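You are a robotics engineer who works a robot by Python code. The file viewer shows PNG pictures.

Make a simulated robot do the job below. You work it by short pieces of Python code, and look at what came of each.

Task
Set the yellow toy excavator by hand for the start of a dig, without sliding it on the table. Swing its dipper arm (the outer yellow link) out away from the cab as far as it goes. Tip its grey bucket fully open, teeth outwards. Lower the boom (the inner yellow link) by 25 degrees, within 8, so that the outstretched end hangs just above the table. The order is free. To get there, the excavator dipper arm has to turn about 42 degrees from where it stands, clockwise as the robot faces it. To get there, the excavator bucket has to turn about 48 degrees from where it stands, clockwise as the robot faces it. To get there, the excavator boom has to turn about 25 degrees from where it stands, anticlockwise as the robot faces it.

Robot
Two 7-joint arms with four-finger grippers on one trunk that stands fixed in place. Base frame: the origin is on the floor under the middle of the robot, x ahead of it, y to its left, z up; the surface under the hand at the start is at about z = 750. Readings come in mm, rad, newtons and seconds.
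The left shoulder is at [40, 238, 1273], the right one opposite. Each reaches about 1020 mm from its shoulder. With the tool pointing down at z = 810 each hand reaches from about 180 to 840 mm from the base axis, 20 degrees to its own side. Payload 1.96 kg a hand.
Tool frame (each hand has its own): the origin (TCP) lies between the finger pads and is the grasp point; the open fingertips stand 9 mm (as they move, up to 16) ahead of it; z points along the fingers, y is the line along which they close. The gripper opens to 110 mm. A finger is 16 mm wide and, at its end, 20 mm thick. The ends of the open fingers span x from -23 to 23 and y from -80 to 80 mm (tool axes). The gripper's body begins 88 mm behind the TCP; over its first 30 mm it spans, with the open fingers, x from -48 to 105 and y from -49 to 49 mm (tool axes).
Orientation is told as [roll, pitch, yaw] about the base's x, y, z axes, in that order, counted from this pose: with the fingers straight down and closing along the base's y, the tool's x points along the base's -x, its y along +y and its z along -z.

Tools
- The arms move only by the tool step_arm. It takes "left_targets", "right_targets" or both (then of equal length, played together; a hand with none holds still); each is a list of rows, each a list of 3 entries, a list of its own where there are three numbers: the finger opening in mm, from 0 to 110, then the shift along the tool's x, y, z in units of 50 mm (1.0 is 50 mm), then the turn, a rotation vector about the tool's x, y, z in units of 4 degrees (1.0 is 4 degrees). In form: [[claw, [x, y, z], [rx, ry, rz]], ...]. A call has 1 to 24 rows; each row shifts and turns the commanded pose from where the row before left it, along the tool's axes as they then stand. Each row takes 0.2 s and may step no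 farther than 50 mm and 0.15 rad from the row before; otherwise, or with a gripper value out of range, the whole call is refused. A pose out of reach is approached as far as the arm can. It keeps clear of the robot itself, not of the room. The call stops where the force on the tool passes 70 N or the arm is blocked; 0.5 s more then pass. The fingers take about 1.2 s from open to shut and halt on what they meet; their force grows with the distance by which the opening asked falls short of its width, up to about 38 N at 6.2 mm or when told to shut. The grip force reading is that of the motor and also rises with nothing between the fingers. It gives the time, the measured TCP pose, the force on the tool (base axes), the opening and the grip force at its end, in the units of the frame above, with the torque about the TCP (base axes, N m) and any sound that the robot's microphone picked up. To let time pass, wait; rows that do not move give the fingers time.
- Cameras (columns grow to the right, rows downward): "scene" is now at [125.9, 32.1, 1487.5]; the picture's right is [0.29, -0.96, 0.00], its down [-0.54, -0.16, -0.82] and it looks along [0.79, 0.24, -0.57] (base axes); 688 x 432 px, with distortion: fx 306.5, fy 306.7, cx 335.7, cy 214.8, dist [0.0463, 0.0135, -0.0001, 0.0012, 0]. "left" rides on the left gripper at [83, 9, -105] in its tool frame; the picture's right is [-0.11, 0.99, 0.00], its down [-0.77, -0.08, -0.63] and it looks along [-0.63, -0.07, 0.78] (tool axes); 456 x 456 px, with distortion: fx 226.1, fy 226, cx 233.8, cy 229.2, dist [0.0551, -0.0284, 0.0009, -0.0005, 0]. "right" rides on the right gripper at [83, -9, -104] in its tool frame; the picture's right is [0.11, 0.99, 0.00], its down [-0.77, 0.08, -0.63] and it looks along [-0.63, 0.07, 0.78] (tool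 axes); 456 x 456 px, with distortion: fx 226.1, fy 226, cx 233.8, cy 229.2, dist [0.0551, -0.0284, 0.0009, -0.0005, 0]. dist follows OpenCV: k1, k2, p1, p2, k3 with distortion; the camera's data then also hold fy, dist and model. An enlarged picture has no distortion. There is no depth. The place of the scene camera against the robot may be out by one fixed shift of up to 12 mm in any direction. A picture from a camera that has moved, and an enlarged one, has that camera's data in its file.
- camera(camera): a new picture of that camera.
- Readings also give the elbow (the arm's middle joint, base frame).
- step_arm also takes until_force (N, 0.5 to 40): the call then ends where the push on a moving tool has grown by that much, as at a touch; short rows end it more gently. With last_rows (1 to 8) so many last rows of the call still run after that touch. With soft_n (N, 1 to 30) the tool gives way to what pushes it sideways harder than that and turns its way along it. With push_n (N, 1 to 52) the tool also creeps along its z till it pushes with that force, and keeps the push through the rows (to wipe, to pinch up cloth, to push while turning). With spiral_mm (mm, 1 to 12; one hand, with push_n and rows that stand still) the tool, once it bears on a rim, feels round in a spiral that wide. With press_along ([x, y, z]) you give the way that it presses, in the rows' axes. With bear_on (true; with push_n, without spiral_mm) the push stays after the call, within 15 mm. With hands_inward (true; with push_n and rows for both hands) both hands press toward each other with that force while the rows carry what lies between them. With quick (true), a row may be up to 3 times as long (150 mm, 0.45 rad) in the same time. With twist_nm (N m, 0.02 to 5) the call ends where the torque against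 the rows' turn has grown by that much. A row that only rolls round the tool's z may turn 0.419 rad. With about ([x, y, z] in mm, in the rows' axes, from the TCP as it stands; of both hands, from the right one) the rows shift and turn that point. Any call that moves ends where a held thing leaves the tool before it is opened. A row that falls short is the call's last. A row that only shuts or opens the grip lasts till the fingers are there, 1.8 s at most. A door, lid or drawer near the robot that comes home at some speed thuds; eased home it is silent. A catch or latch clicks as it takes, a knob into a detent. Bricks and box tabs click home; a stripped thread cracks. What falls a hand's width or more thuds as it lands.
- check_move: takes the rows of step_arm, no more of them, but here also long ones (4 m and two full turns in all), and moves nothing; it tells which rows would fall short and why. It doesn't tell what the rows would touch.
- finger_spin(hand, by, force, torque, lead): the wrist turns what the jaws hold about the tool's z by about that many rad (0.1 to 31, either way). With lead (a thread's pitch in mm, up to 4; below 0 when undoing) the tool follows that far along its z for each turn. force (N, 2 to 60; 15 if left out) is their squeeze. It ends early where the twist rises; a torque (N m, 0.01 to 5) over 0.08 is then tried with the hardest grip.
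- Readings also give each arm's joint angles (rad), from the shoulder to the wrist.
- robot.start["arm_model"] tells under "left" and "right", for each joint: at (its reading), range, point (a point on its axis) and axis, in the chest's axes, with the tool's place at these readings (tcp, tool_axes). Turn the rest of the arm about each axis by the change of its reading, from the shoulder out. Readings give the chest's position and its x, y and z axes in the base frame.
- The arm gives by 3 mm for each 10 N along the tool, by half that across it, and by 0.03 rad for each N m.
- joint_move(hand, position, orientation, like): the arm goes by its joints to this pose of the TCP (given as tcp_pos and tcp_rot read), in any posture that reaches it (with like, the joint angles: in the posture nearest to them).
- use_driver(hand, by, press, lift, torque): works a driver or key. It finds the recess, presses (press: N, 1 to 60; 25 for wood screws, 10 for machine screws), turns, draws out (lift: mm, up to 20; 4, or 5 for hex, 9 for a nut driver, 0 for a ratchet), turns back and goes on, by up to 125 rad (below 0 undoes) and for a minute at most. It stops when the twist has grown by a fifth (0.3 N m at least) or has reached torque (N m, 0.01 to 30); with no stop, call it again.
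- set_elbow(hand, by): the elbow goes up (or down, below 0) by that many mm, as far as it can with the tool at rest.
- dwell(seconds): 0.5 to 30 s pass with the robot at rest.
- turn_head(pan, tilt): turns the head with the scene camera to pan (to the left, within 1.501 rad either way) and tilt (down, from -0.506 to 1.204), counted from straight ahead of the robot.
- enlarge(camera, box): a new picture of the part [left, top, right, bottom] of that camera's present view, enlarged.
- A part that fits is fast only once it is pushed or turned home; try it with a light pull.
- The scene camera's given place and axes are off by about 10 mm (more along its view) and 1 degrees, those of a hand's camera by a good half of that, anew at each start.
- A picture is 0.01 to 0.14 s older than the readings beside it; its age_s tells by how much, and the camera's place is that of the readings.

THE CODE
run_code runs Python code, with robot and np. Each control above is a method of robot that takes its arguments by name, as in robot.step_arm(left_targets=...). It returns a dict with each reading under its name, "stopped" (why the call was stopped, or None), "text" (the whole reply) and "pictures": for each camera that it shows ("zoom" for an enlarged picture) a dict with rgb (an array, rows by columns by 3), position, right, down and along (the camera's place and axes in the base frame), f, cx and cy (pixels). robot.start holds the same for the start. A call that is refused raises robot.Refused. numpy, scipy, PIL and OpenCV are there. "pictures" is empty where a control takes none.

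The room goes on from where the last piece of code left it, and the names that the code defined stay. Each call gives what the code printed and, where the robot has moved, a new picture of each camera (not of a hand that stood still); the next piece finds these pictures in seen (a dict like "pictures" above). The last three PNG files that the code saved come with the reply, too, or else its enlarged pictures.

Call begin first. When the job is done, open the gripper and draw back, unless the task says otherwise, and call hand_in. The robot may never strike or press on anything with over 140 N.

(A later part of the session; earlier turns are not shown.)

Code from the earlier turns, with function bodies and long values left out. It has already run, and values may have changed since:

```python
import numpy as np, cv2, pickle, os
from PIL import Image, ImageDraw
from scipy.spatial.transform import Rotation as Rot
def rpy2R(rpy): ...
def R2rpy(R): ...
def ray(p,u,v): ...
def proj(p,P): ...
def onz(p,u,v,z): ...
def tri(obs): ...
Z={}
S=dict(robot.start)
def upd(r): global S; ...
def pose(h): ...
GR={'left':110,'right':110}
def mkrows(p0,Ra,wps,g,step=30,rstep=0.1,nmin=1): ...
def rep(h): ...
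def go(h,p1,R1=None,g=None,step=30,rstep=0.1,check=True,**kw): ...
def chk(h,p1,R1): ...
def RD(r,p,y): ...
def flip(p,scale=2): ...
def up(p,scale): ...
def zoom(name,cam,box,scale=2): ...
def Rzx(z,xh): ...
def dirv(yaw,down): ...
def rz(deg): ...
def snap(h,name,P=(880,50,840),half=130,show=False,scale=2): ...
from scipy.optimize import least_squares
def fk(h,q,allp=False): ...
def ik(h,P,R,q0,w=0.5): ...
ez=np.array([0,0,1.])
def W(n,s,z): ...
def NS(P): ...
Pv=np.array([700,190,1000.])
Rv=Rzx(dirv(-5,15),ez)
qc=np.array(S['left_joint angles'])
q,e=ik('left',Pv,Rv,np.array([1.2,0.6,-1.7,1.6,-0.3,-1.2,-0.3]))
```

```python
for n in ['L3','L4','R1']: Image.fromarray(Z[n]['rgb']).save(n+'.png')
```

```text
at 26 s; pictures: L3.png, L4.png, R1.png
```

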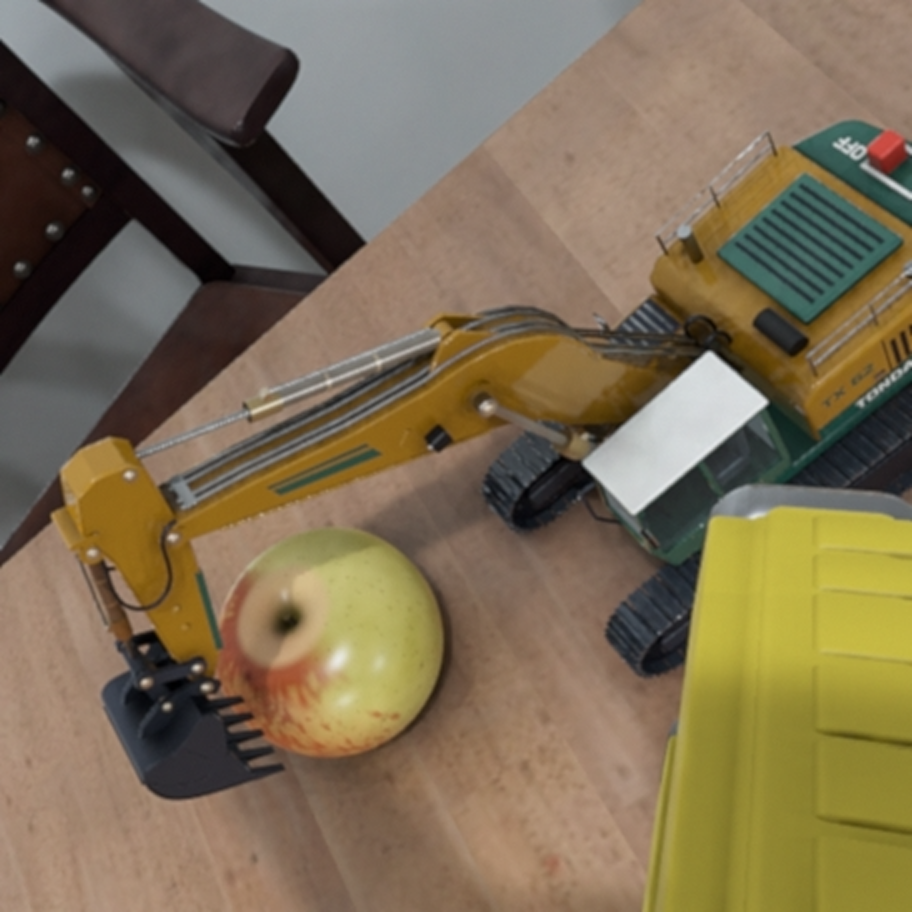

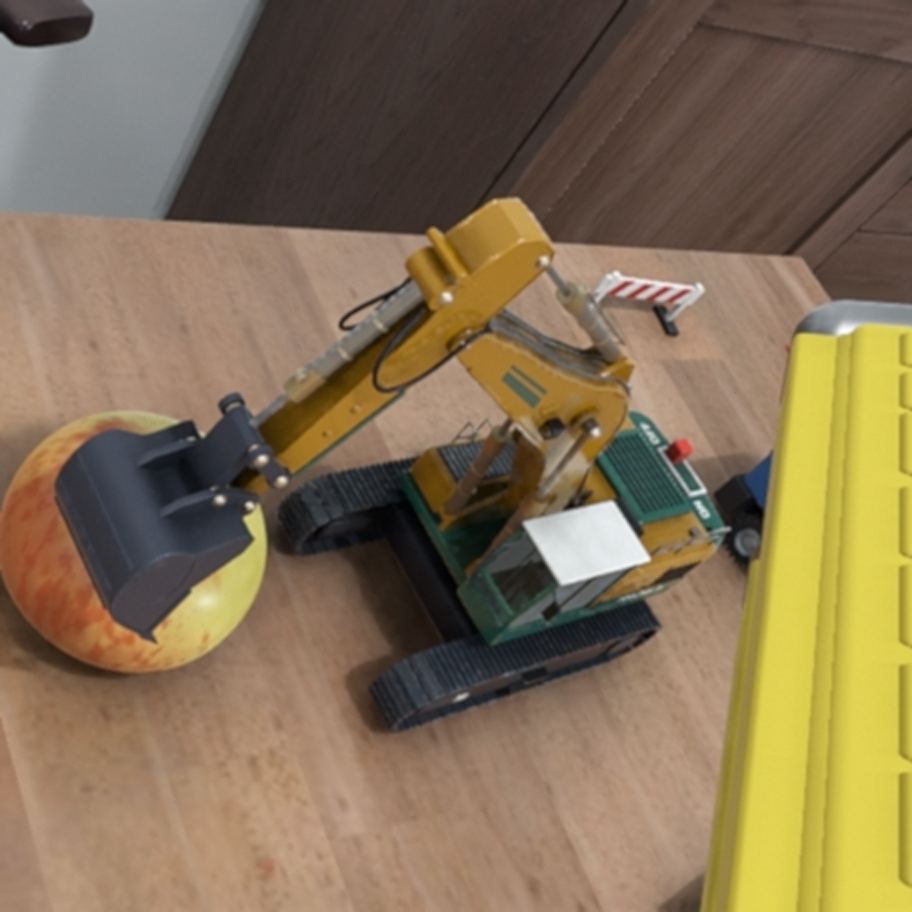

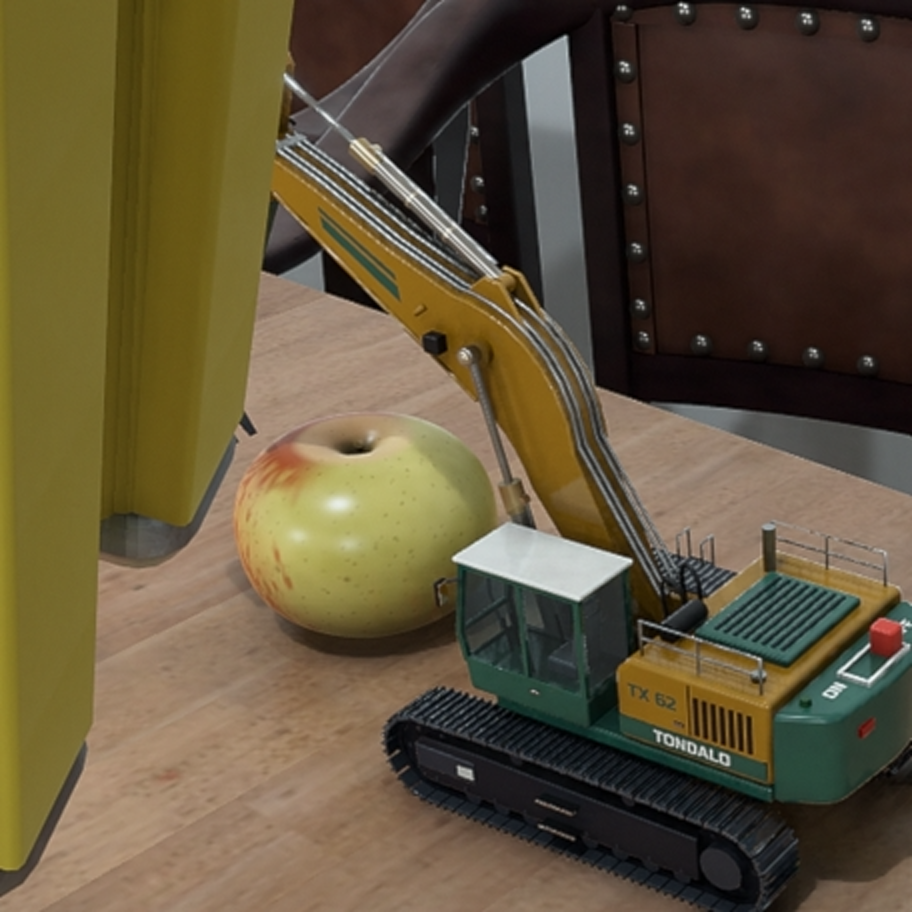

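```python
for a,b in (('l1','L0'),('r1','R0')):
    for k in ('hand','tp','tR'): Z[a][k]=Z[b][k]
for a in ('s0','s1'): Z[a]['hand']='scene';Z[a]['tp']=np.array(Z[a]['position']);Z[a]['tR']=np.eye(3)
OB={
'l1':dict(dtop=(412,108),dpiv=(397,227),bcyl=(604,284),bpiv=(297,502),link=(310,456),tooth=(294,709),cNL=(681,464),cNR=(766,402),cFR=(695,373),cFL=(608,432),white=(674,664),dcyl=(343,183),knee=(272,435),ear=(260,503)),
'r1':dict(dtop=(222,122),dpiv=(211,203),bcyl=(459,384),bpiv=(148,350),link=(152,326),tooth=(139,488),cNL=(466,568),cNR=(599,601),cFR=(626,549),cFL=(498,522),white=(472,741),spot=(187,767)),
's1':dict(dtop=(376,82),dpiv=(354,131),bcyl=(532,222),bpiv=(263,231),link=(276,214),tooth=(233,331),cNL=(549,349),cNR=(649,353),cFR=(641,313),cFL=(540,310),dcyl=(319,98),knee=(250,192),ear=(237,220)),
'L1':dict(dtop=(341,239),dpiv=(307,344),bcyl=(574,394),bpiv=(174,560),link=(190,526),tooth=(151,714),cFL=(565,516),dcyl=(245,306),knee=(147,511),ear=(131,559)),
'L2':dict(dtop=(252,221),dpiv=(234,316),bcyl=(540,411),bpiv=(141,493),link=(150,465),tooth=(139,626),cFL=(557,526),cNL=(577,590),cFR=(701,506),dcyl=(162,270),knee=(100,442),ear=(95,483),white=(562,729),spot=(303,864)),
'L3':dict(dtop=(129,475),dpiv=(173,539),bcyl=(486,407),bpiv=(206,687),link=(198,668),tooth=(285,768),cFL=(583,462),cNL=(632,515),cFR=(711,351),cNR=(768,402),dcyl=(93,553),knee=(146,684),ear=(167,707),spot=(550,863)),
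'L4':dict(dtop=(544,262),bcyl=(593,431),bpiv=(248,506),link=(282,481),tooth=(157,643),cFL=(523,522),cNL=(561,585),cFR=(613,501),cNR=(650,560),dcyl=(447,298),knee=(261,461),ear=(219,500),white=(461,696)),
'L5':dict(dtop=(487,163),bcyl=(581,334),bpiv=(321,641),link=(339,593),tooth=(299,842),cFL=(540,489),cNL=(628,518),cFR=(606,409),cNR=(693,433),dcyl=(419,273),knee=(320,579),ear=(297,652)),
'R1':dict(bcyl=(465,356),cNL=(452,558),cNR=(579,598),cFR=(633,559),cFL=(509,521),white=(465,772),spot=(170,773)),
}
CAL={h:np.zeros(6) for h in ('left','right','scene')}
def cal(p,d=None,e=None):
    d=CAL[p['hand']] if d is None else d
    q=dict(p);tR=p['tR'];Rw=Rot.from_rotvec(tR@d[3:]).as_matrix()
    q['position']=np.array(p['position'])+tR@d[:3]
    if e is not None:
        Re=Rot.from_rotvec(e[3:]).as_matrix();Rw=Re@Rw
        q['position']=p['tp']+Re@(q['position']-p['tp'])+e[:3]
    for k in('right','down','along'): q[k]=Rw@p[k]
    return q
names=sorted({k for v in OB.values() for k in v});views=list(OB)
X0=np.array([tri([(Z[v],*OB[v][k]) for v in OB if k in OB[v] and v!='s1'])[0] for k in names])
def unpack(x):
    return dict(left=x[:6],right=x[6:12],scene=x[12:18]),x[18:18+6*len(views)].reshape(-1,6),x[18+6*len(views):].reshape(-1,3)
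def res(x):
    C,E,X=unpack(x);out=[]
    for i,v in enumerate(views):
        q=cal(Z[v],C[Z[v]['hand']],E[i]);ks=list(OB[v])
        out.append(((proj(q,X[[names.index(k) for k in ks]])-np.array([OB[v][k] for k in ks]))/1.2).ravel())
    for h in C: out.append(C[h]/(np.array([4,4,4,.007,.007,.007])*(2 if h=='scene' else 1)))
    out.append((E/np.array([.5,.5,.5,.0015,.0015,.0015])).ravel())
    return np.concatenate(out)
s=least_squares(res,np.r_[np.zeros(18+6*len(views)),X0.ravel()],x_scale='jac')
C,E,X=unpack(s.x);CAL.update(C)
print(s.cost,len(s.fun));print({h:(C[h][:3],np.degrees(C[h][3:])) for h in C});print(np.c_[E[:,:3],np.degrees(E[:,3:])])
cov=np.linalg.inv(s.jac.T@s.jac);sd=np.sqrt(np.diag(cov))
print(sd[:18])
P0=dict(zip(names,X))
for i,k in enumerate(names): print(k,X[i],NS(X[i]),sd[18+6*len(views)+3*i:][:3])
```

```text
42.49003287892322 290
{'left': (array([ 6.049,  1.61 , -1.393]), array([0.32 , 0.126, 0.661])), 'right': (array([-4.734,  2.081,  3.915]), array([-0.263,  0.403, -0.36 ])), 'scene': (array([-8.166,  5.591,  1.716]), array([0.349, 0.921, 0.783]))}
[[ 0.025  0.306 -0.067  0.048 -0.007  0.023]
 [ 0.307 -0.291 -0.208 -0.042  0.022 -0.052]
 [-0.032  0.022  0.007  0.004  0.011  0.009]
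 [ 0.421  0.228 -0.061 -0.008 -0.034  0.066]
 [-0.265 -0.604  0.194 -0.036  0.014 -0.026]
 [ 0.215  0.249  0.613  0.037 -0.04   0.003]
 [-0.246  0.078 -0.524  0.014  0.039 -0.013]
 [-0.113 -0.289 -0.115  0.049 -0.022 -0.027]
 [-0.313  0.301  0.162  0.033  0.001  0.073]]
[0.856 0.409 1.266 0.002 0.001 0.002 1.645 1.502 1.687 0.003 0.003 0.003
 4.779 4.815 4.284 0.004 0.005 0.005]
bcyl [872.289  33.963 871.329] [ 853.968 -181.054  871.329] [0.677 0.53  0.645]
bpiv [852.286 134.729 858.171] [859.295 -78.46  858.171] [0.616 0.371 0.62 ]
cFL [874.105  24.976 826.53 ] [ 853.524 -190.211  826.53 ] [0.697 0.543 0.651]
cFR [883.187 -13.409 826.975] [ 852.912 -229.652  826.975] [0.744 0.64  0.675]
cNL [852.748  20.113 826.2  ] [ 831.626 -189.687  826.2  ] [0.703 0.551 0.652]
cNR [861.816 -18.298 826.574] [ 830.995 -229.149  826.574] [0.744 0.648 0.678]
dcyl [858.575 119.215 923.449] [861.586 -95.043 923.449] [0.61  0.417 0.687]
dpiv [860.004 104.909 909.795] [ 859.462 -109.261  909.795] [0.632 0.42  0.674]
dtop [863.551  99.219 932.174] [ 861.504 -115.648  932.174] [0.615 0.448 0.699]
ear [849.758 145.353 863.525] [859.45  -67.54  863.525] [0.62  0.373 0.63 ]
knee [850.488 141.373 877.948] [859.181 -71.578 877.948] [0.616 0.376 0.635]
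link [853.058 130.729 867.605] [859.062 -82.527 867.605] [0.614 0.374 0.622]
spot [802.131  92.897 749.616] [ 800.411 -106.711  749.616] [0.796 0.562 0.964]
tooth [842.818 141.782 810.742] [851.846 -69.299 810.742] [0.638 0.381 0.637]
white [847.127  17.346 764.427] [ 825.498 -190.991  764.427] [0.746 0.597 0.741]
at 26 s; pictures: none, as the robot has not moved
```

```python
ua=np.radians(13.4);nn=np.array([np.cos(ua),np.sin(ua),0]);uu=np.array([-np.sin(ua),np.cos(ua),0])
for k in P0: print(k,NS(P0[k]))
def ctri(*obs):
    X,e=tri([(cal(Z[n]),u,v) for n,u,v in obs]);return NS(X),e
print('far tooth',ctri(('r1',195,437),('L3',244,699)))
print('apple',ctri(('r1',295,502),('l1',232,680),('L2',229,565),('L3',331,642),('L4',133,541),('R1',367,526)))
print('bucket top corner',ctri(('l1',316,526),('L5',351,664),('L4',254,539),('L1',177,589),('L2',132,516)))
def onn(p,u,v,n):
    o,d=ray(p,u,v);return NS(o+d*(n-o@nn)/(d@nn))
def ortho(p,n,s0=40,s1=-320,z0=745,z1=960,k=3.5,grid=20):
    ss=s0-np.arange(int((s0-s1)*k))/k;zz=z1-np.arange(int((z1-z0)*k))/k
    SS,ZZ=np.meshgrid(ss,zz)
    P=n*nn+SS[...,None]*uu+ZZ[...,None]*ez-p['position']
    d=P@p['along'];u=(P@p['right'])/d*p['f']+p['cx'];v=(P@p['down'])/d*p['f']+p['cy']
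    im=cv2.remap(np.ascontiguousarray(p['rgb']),u.astype('f4'),v.astype('f4'),cv2.INTER_CUBIC)
    im=(255*(im/255.)**0.7).astype('u1')
    I=Image.fromarray(im);D=ImageDraw.Draw(I,'RGBA')
    for s_ in range(int(np.ceil(s1/grid))*grid,int(s0)+1,grid):
        D.line([((s0-s_)*k,0),((s0-s_)*k,I.size[1])],fill=(0,255,255,70));D.text(((s0-s_)*k+2,2),str(s_),fill=(255,0,0))
    for z_ in range(int(np.ceil(z0/grid))*grid,int(z1)+1,grid):
        D.line([(0,(z1-z_)*k),(I.size[0],(z1-z_)*k)],fill=(0,255,255,70));D.text((2,(z1-z_)*k+1),str(z_),fill=(255,0,0))
    return I
ortho(cal(Z['L2']),852,-10,-130,795,900,8,10).save('o1.png')
ortho(cal(Z['L2']),861.5,-10,-250,780,960,4.5,10).save('o2.png')
ortho(cal(Z['r1']),861.5,-50,-300,760,960,4.5,10).save('o3.png')
```

```text
bcyl [ 856.412 -169.113  871.329]
bpiv [860.307 -66.455 858.171]
cFL [ 856.097 -178.276  826.53 ]
cFR [ 856.035 -217.721  826.975]
cNL [ 834.194 -178.057  826.2  ]
cNR [ 834.113 -217.524  826.574]
dcyl [862.829 -83.004 923.449]
dpiv [860.904 -97.251 909.795]
dtop [ 863.035 -103.608  932.174]
ear [860.309 -55.533 863.525]
knee [860.097 -59.575 877.948]
link [860.13  -70.525 867.605]
spot [801.823 -95.525 749.616]
tooth [852.73  -57.399 810.742]
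white [ 828.085 -179.446  764.427]
far tooth (array([879.473, -59.561, 813.708]), array([0.381, 0.381]))
apple (array([898.442, -83.124, 778.905]), array([1.921, 0.775, 0.337, 1.478, 0.96 , 0.733]))
bucket top corner (array([852.178, -63.78 , 857.88 ]), array([0.572, 0.469, 0.565, 0.971, 0.64 ]))
at 26 s; pictures: o1.png, o2.png, o3.png
```

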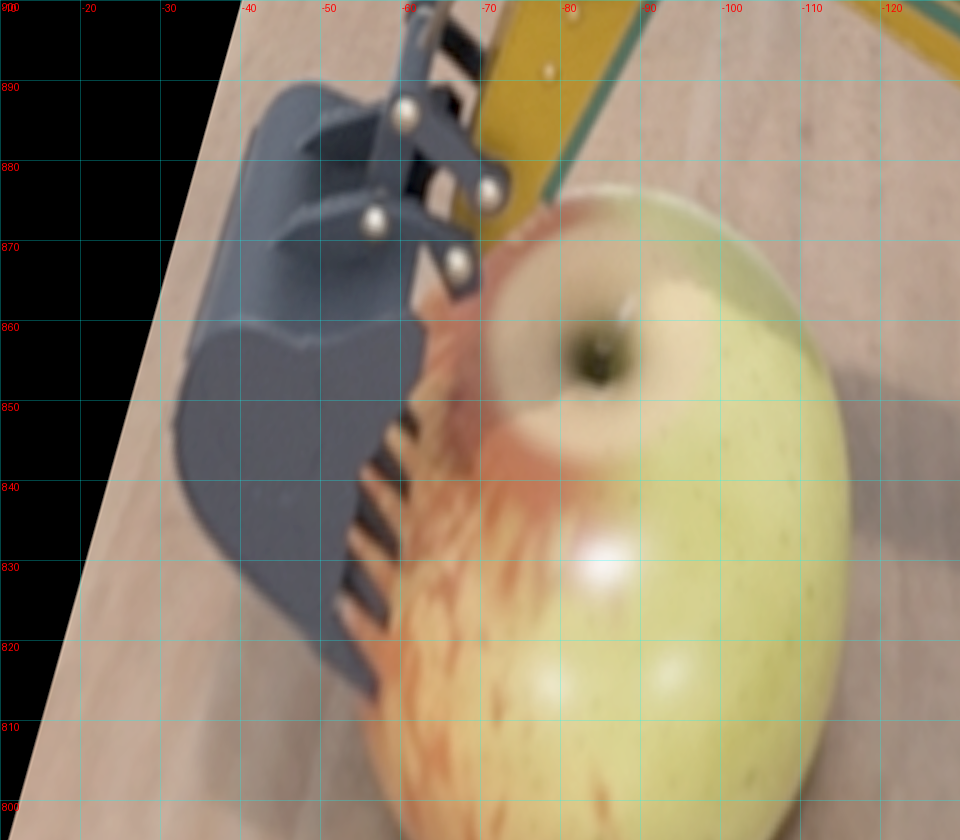

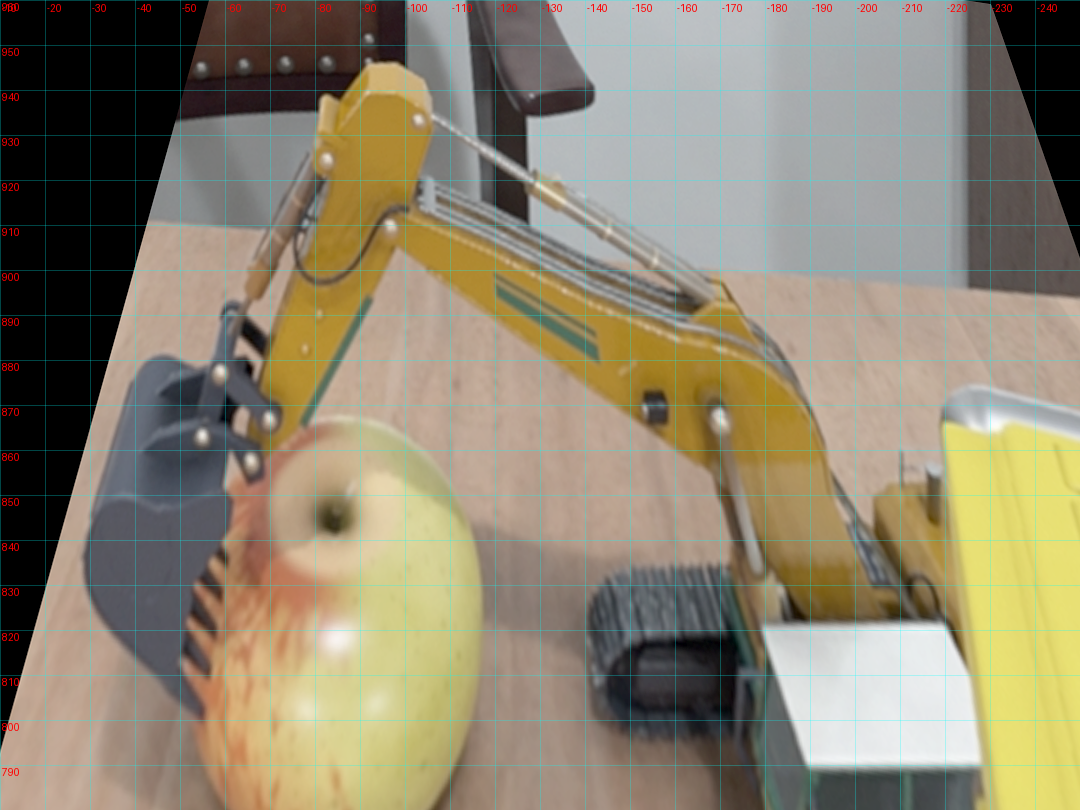

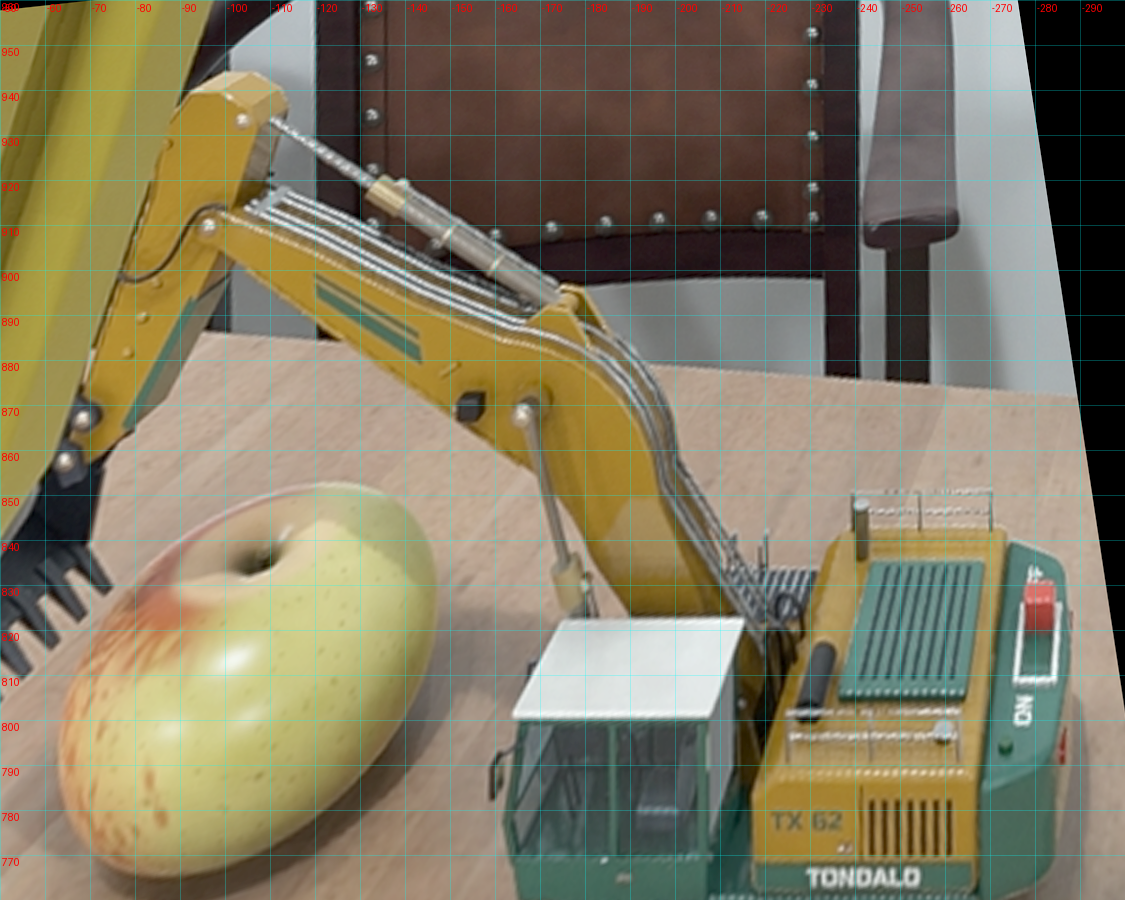

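```python
def TW(yaw=13.4,down=20,roll=0): return Rzx(dirv(yaw,down),ez)@rz(roll)
go('left',[770,200,960],TW(-10,5))
print(S['left_joint angles'])
go('left',W(780,-40,900),TW(13.4,20),g=60)
print(S['left_joint angles'])
print(chk('right',W(760,-230,950),RD(0,-30,45)))
```

```text
left pos [772.1 201.3 960.6] rpy [  3.896  84.97  174.179] F [-0.2, -0.4, -0.2] M [0.03, 0.0, 0.05] w 110.0 gf 0.1 stop None
[1.007, 0.703, -1.506, 1.655, -0.323, -0.972, -1.037]
left pos [765.3 139.8 899.2] rpy [   0.401   69.958 -166.043] F [-0.4, -0.8, 0.5] M [0.02, 0.01, -0.03] w 60.8 gf 2.7 stop None
[0.901, 0.4, -1.332, 1.543, 0.197, -1.567, -1.129]
every row is in reach
at 29 s; pictures: scene, left
```

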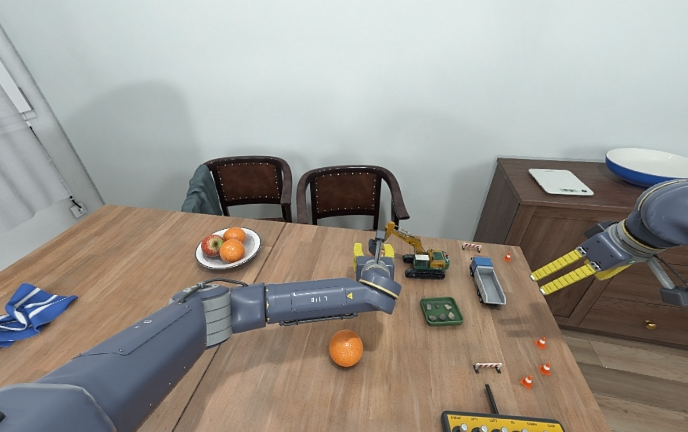

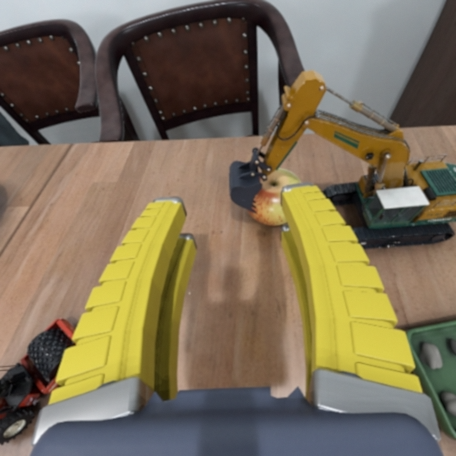

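```python
go('right',W(740,-250,950),RD(0,-30,50))
print(S['right_joint angles'])
snap('right','R2',P=W(810,-70,870),half=140,show=True)
snap('left','L6',P=W(830,-50,870),half=100,show=True)
zoom('g3','scene',[345,215,425,295],1.3)
```

```text
right pos [775.2 -70.9 948.4] rpy [ -0.115 -29.393  50.077] F [0.6, -0.5, -0.4] M [0.0, 0.02, -0.01] w 109.9 gf 0.1 stop None
[1.299, 0.41, -1.408, 1.244, 1.682, -1.204, 0.264]
at 31 s; pictures: scene, right, R2.png, L6.png, g3.png
```

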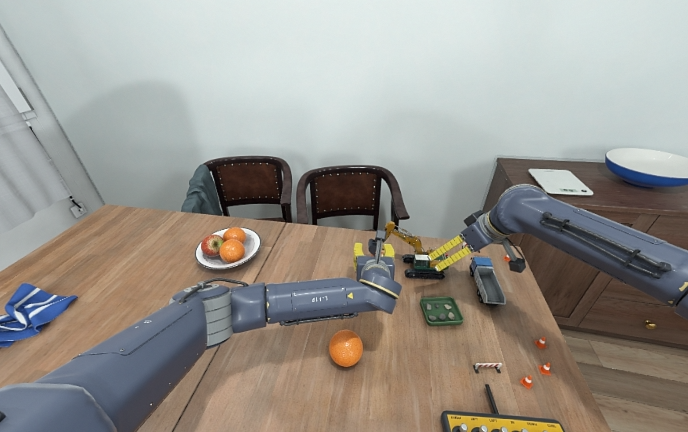

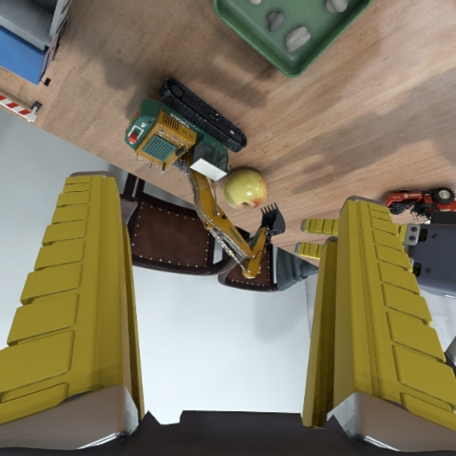

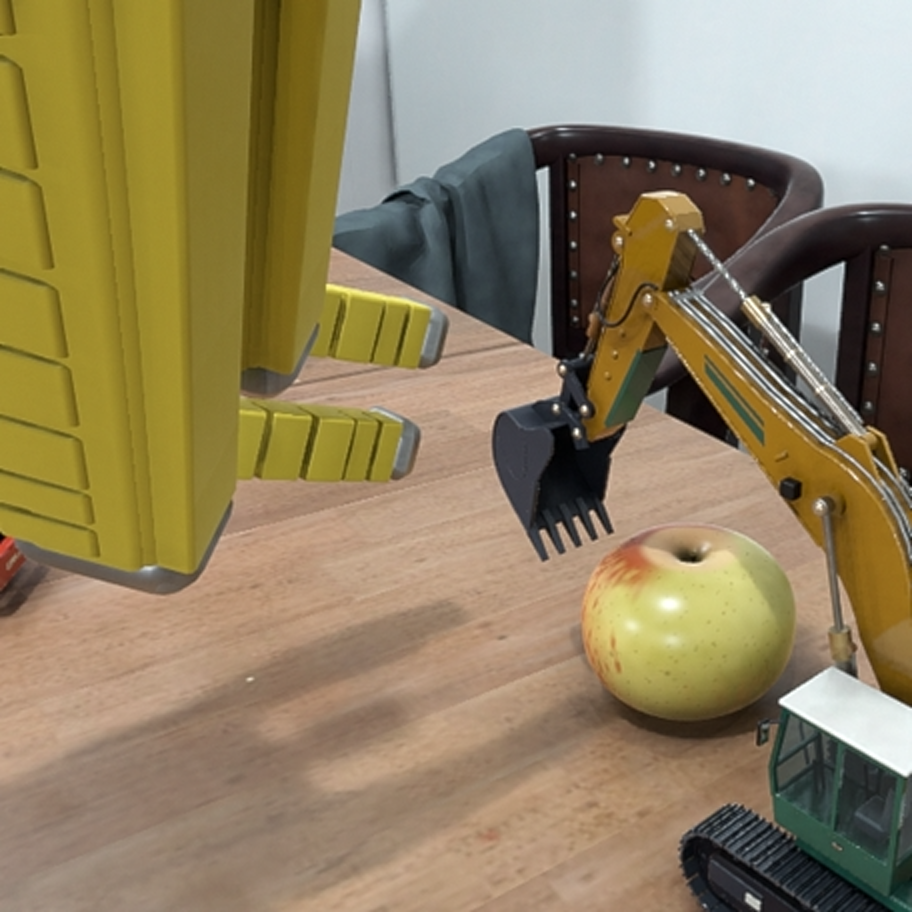

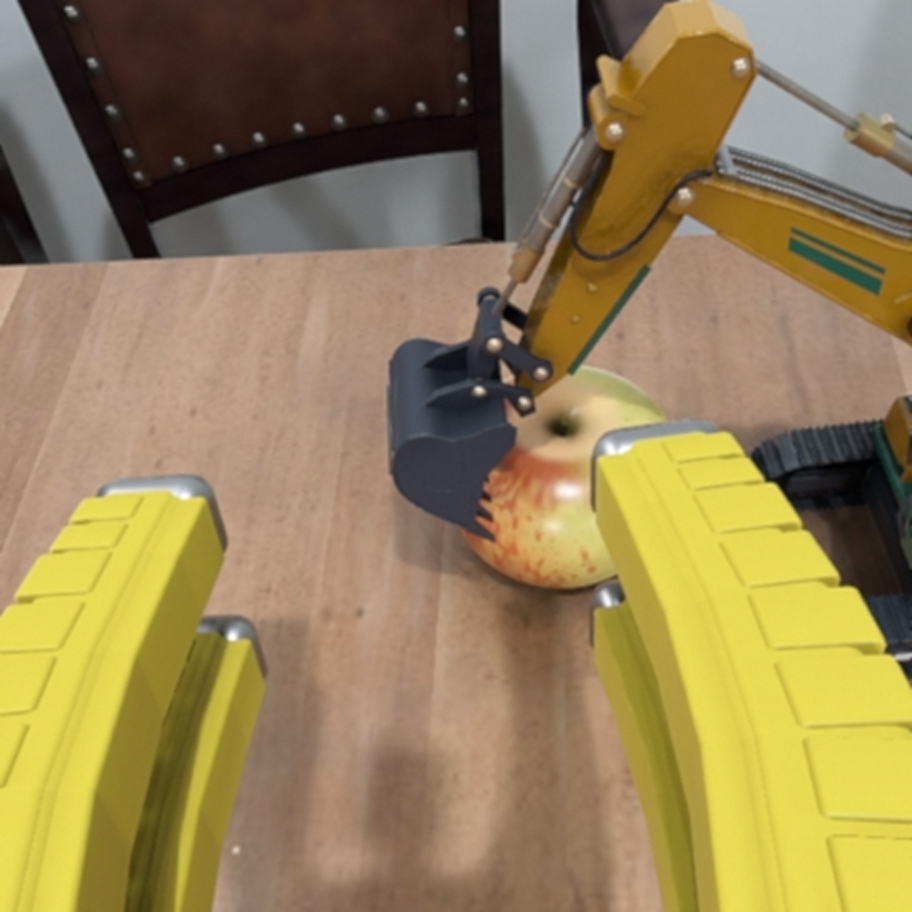

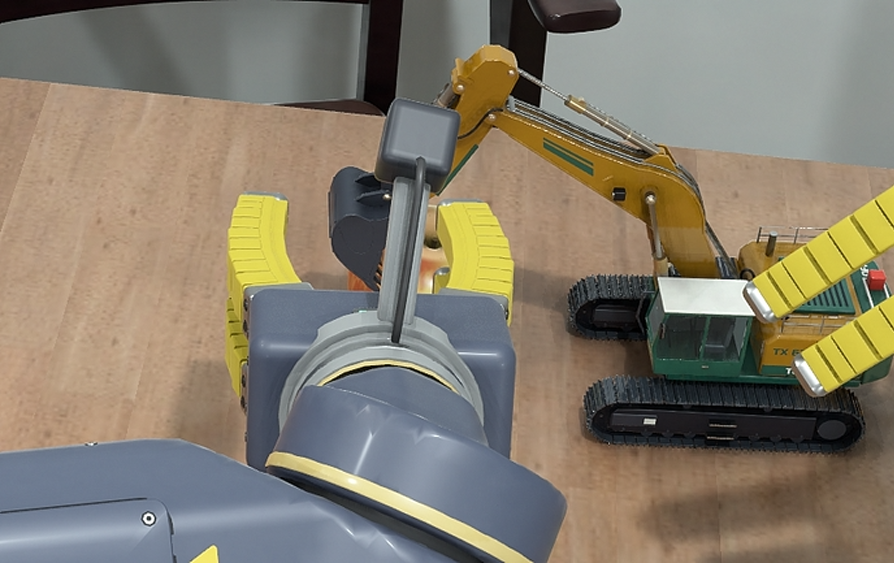

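```python
def toolpt(p,u,v,x):
    o,d=ray(cal(p),u,v);o=p['tR'].T@(o-p['tp']);d=p['tR'].T@d
    return o+d*(x-o[0])/d[0]
p=Z['L6']
for n,(u,v,x) in dict(RU_topin=(600,440,23),RU_topout=(715,422,23),RU_botin=(593,510,7),RL_topin=(597,590,-7),RL_botin=(591,645,-23),LU_topin=(208,483,23),LU_topout=(103,485,23),LU_botin=(227,548,7),LL_topin=(250,622,-7),LL_botin=(267,678,-23),RU_mid=(667,632,23),RU_base=(703,770,23)).items(): print(n,toolpt(p,u,v,x))
# check pins against model in the new views
for v,ob in dict(L6=dict(dtop=(740,68),dpiv=(684,198),bpiv=(524,403),link=(541,373),tooth=(496,540)),R2=dict(dtop=(683,235),dpiv=(648,299),bpiv=(577,434),tooth=(544,561),bcyl=(820,508),cNL=(778,700))).items():
    for k,uv in ob.items(): print(v,k,onn(cal(Z[v]),*uv,NS(P0[k])[0])-NS(P0[k]))
tp,tR=pose('left')
for y in (30,50):
  for x in (23,7,-7,-23):
    print(x,y,proj(cal(Z['R2']),tp+tR@np.array([x,y,14])))
```

```text
RU_topin [23.    30.903 12.676]
RU_topout [23.    48.538 14.69 ]
RU_botin [ 7.    30.84  17.693]
RL_topin [-7.    31.106 13.618]
RL_botin [-23.     30.793  17.056]
LU_topin [ 23.    -29.908  11.324]
LU_topout [ 23.    -47.646  13.946]
LU_botin [  7.    -31.787  16.418]
LL_topin [ -7.    -30.496  12.939]
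LL_botin [-23.    -31.241  15.098]
RU_mid [ 23.     31.326 -31.746]
RU_base [ 23.     30.409 -51.598]
L6 dtop [0.    0.287 0.53 ]
L6 dpiv [-0.     0.324  0.417]
L6 bpiv [0.    0.281 0.729]
L6 link [-0.     0.399  0.963]
L6 tooth [-0.    -0.122  1.454]
R2 dtop [ 0.    -2.904  0.282]
R2 dpiv [0.    2.121 2.119]
R2 bpiv [-0.     2.972  1.549]
R2 tooth [0.    2.615 1.392]
R2 bcyl [0.    2.435 1.011]
R2 cNL [-0.     3.014  1.469]
23 30 [[410.017 302.625]]
7 30 [[395.449 361.113]]
-7 30 [[382.848 411.7  ]]
-23 30 [[368.613 468.851]]
23 50 [[453.965 319.704]]
7 50 [[438.478 380.631]]
-7 50 [[425.089 433.301]]
-23 50 [[409.971 492.774]]
at 31 s; pictures: none, as the robot has not moved
```

```python
OB['L6']=dict(dtop=(740,68),dpiv=(684,198),bpiv=(524,403),link=(541,373),tooth=(496,540),knee=(495,346),ear=(479,391),dcyl=(614,132))
OB['R2']=dict(dpiv=(648,299),bpiv=(577,434),tooth=(544,561),bcyl=(820,508),cNL=(778,700),cFL=(833,669),link=(583,410),ear=(556,406),knee=(562,369),white=(753,900),spot=(488,837))
views=list(OB)
s=least_squares(res,np.r_[CAL['left'],CAL['right'],CAL['scene'],np.zeros(6*len(views)),np.array([P0[k] for k in names]).ravel()],x_scale='jac')
C,E,X=unpack(s.x);CAL.update(C);P0=dict(zip(names,X))
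print(s.cost,{h:(C[h][:3],np.degrees(C[h][3:])) for h in C});print(np.c_[E[:,:3],np.degrees(E[:,3:])])
for k in P0: print(k,NS(P0[k]))
CMD={h:pose(h) for h in ('left','right')}
def mv(h,wps,g=None,step=20,rstep=0.08,still=0,**kw):
    if g is not None: GR[h]=g
    rows=mkrows(*CMD[h],wps,GR[h],step,rstep)+[[GR[h],[0,0,0],[0,0,0]]]*still
    for i in range(0,len(rows),24):
        r=upd(robot.step_arm(**{h+'_targets':rows[i:i+24]},**kw))
        if r['stopped']: break
    CMD[h]=pose(h) if r['stopped'] else (np.array(wps[-1][0],float),wps[-1][1])
    p,R=pose(h)
    print(h,'NS',NS(p),'err',NS(p)-NS(wps[-1][0]),np.degrees(Rot.from_matrix(R@wps[-1][1].T).as_rotvec()),'F(nsz)',NS(S[h+'_ft_force']),'M',NS(S[h+'_moment']),'w',S[h+'_grip_width'],'gf',S[h+'_gripper_force'],'stop',r['stopped'])
    return r
def fix(h):
    t=CMD[h];CMD[h]=pose(h);return mv(h,[t],still=2)
def tcp_for(pt_nsz,R,loc): return W(*pt_nsz)-R@np.array(loc,float)
Rp=TW(13.4,20,22)
LOC=[-15,35,14]   # middle of the inner edge of the lower right fingertip
mv('left',[(tcp_for((815,-65,828),Rp,LOC),Rp)],g=70,still=3)
fix('left')
print(S['left_joint angles'])
snap('left','L7',P=W(850,-60,850),half=80,show=True)
snap('right','R3',P=W(850,-70,850),half=100,show=True)
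```

```text
63.036523387568025 {'left': (array([ 6.786,  1.719, -2.843]), array([0.304, 0.125, 0.732])), 'right': (array([-2.857,  0.318,  4.032]), array([-0.343,  0.291, -0.468])), 'scene': (array([-11.194,   5.906,   4.04 ]), array([0.384, 0.915, 0.709]))}
[[-0.018  0.358 -0.216  0.07   0.004  0.028]
 [ 0.244  0.115  0.31   0.049  0.021 -0.044]
 [-0.044  0.023  0.016  0.004  0.01   0.008]
 [ 0.458  0.311  0.06  -0.01  -0.042  0.062]
 [-0.242 -0.612  0.278 -0.039  0.003 -0.022]
 [ 0.14   0.261  0.753  0.033 -0.042  0.014]
 [-0.193 -0.194 -0.412  0.006  0.032 -0.018]
 [ 0.028 -0.36  -0.064  0.06  -0.017 -0.017]
 [-0.332  0.4    0.414  0.084  0.003  0.091]
 [-0.432  0.039 -0.34   0.013  0.032  0.   ]
 [ 0.392 -0.341 -0.799 -0.119 -0.049 -0.046]]
bcyl [ 855.927 -169.369  871.567]
bpiv [859.848 -66.265 858.573]
cFL [ 855.636 -178.529  826.611]
cFR [ 855.521 -218.061  827.108]
cNL [ 833.618 -178.195  826.432]
cNR [ 833.55  -217.891  826.662]
dcyl [862.337 -82.909 924.097]
dpiv [860.515 -97.258 910.253]
dtop [ 862.554 -103.655  932.785]
ear [859.825 -55.27  864.132]
knee [859.586 -59.376 878.495]
link [859.602 -70.291 868.123]
spot [801.031 -95.305 749.455]
tooth [852.356 -57.211 810.939]
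white [ 827.561 -179.49   764.564]
left NS [812.436 -38.324 860.7  ] err [ 1.351 -0.156  2.522] [ 0.334 -0.266 -0.223] F(nsz) [0.533 0.079 0.5  ] M [0.012 0.007 0.02 ] w 70.3 gf 2.5 stop None
left NS [810.273 -37.911 857.7  ] err [-0.812  0.256 -0.478] [-0.276  0.184  0.319] F(nsz) [0.31 0.44 0.4 ] M [ 0.01  -0.002 -0.01 ] w 70.3 gf 2.4 stop None
[0.998, 0.367, -1.529, 1.342, 0.195, -1.426, -1.375]
at 33 s; pictures: scene, left, L7.png, R3.png
```

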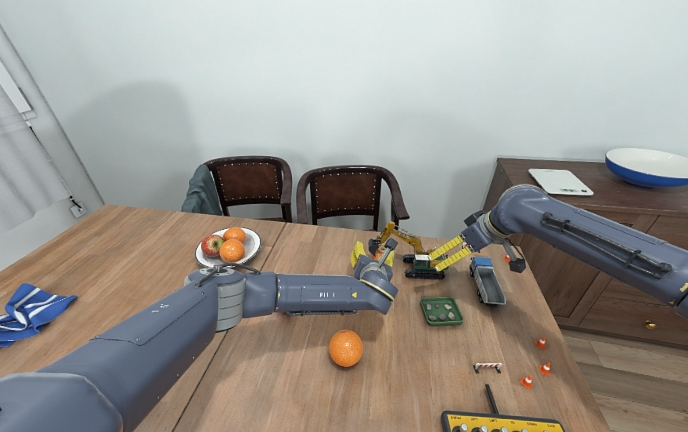

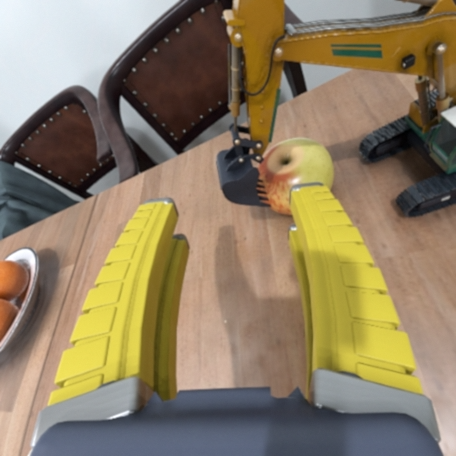

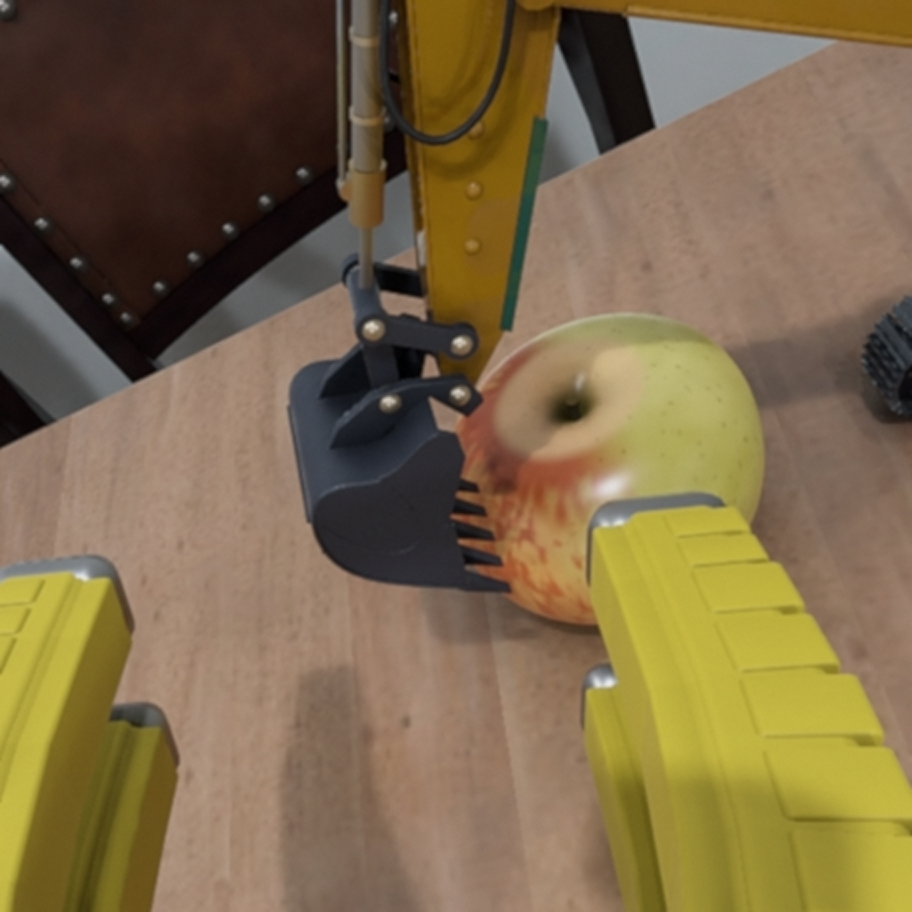

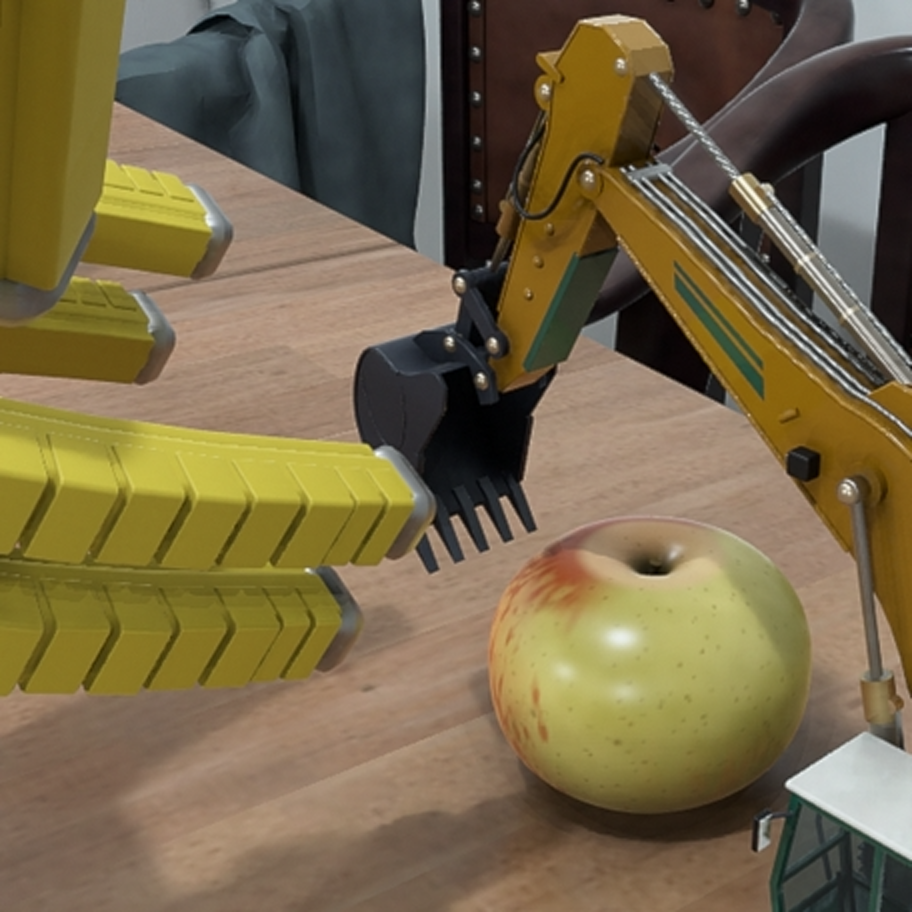

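```python
mv('left',[(tcp_for((845,-65,820),Rp,LOC),Rp),(tcp_for((866,-64,815),Rp,LOC),Rp)],step=6,still=3)
r=upd(robot.dwell(seconds=2));F0=np.array(S['left_ft_force']);M0=np.array(S['left_moment']);print(NS(F0),NS(M0))
snap('right','R4',P=W(860,-110,850),half=115,show=True)
snap('left','L8',P=W(855,-60,845),half=60,show=True)
```

```text
left NS [861.387 -36.519 843.5  ] err [-0.698  0.649 -1.678] [-0.22   0.214  0.369] F(nsz) [ 0.899 -0.111 -0.1  ] M [-0.005  0.022  0.02 ] w 70.3 gf 2.3 stop None
[ 0.486 -0.116 -0.3  ] [0.041 0.    0.01 ]
at 38 s; pictures: scene, left, R4.png, L8.png
```

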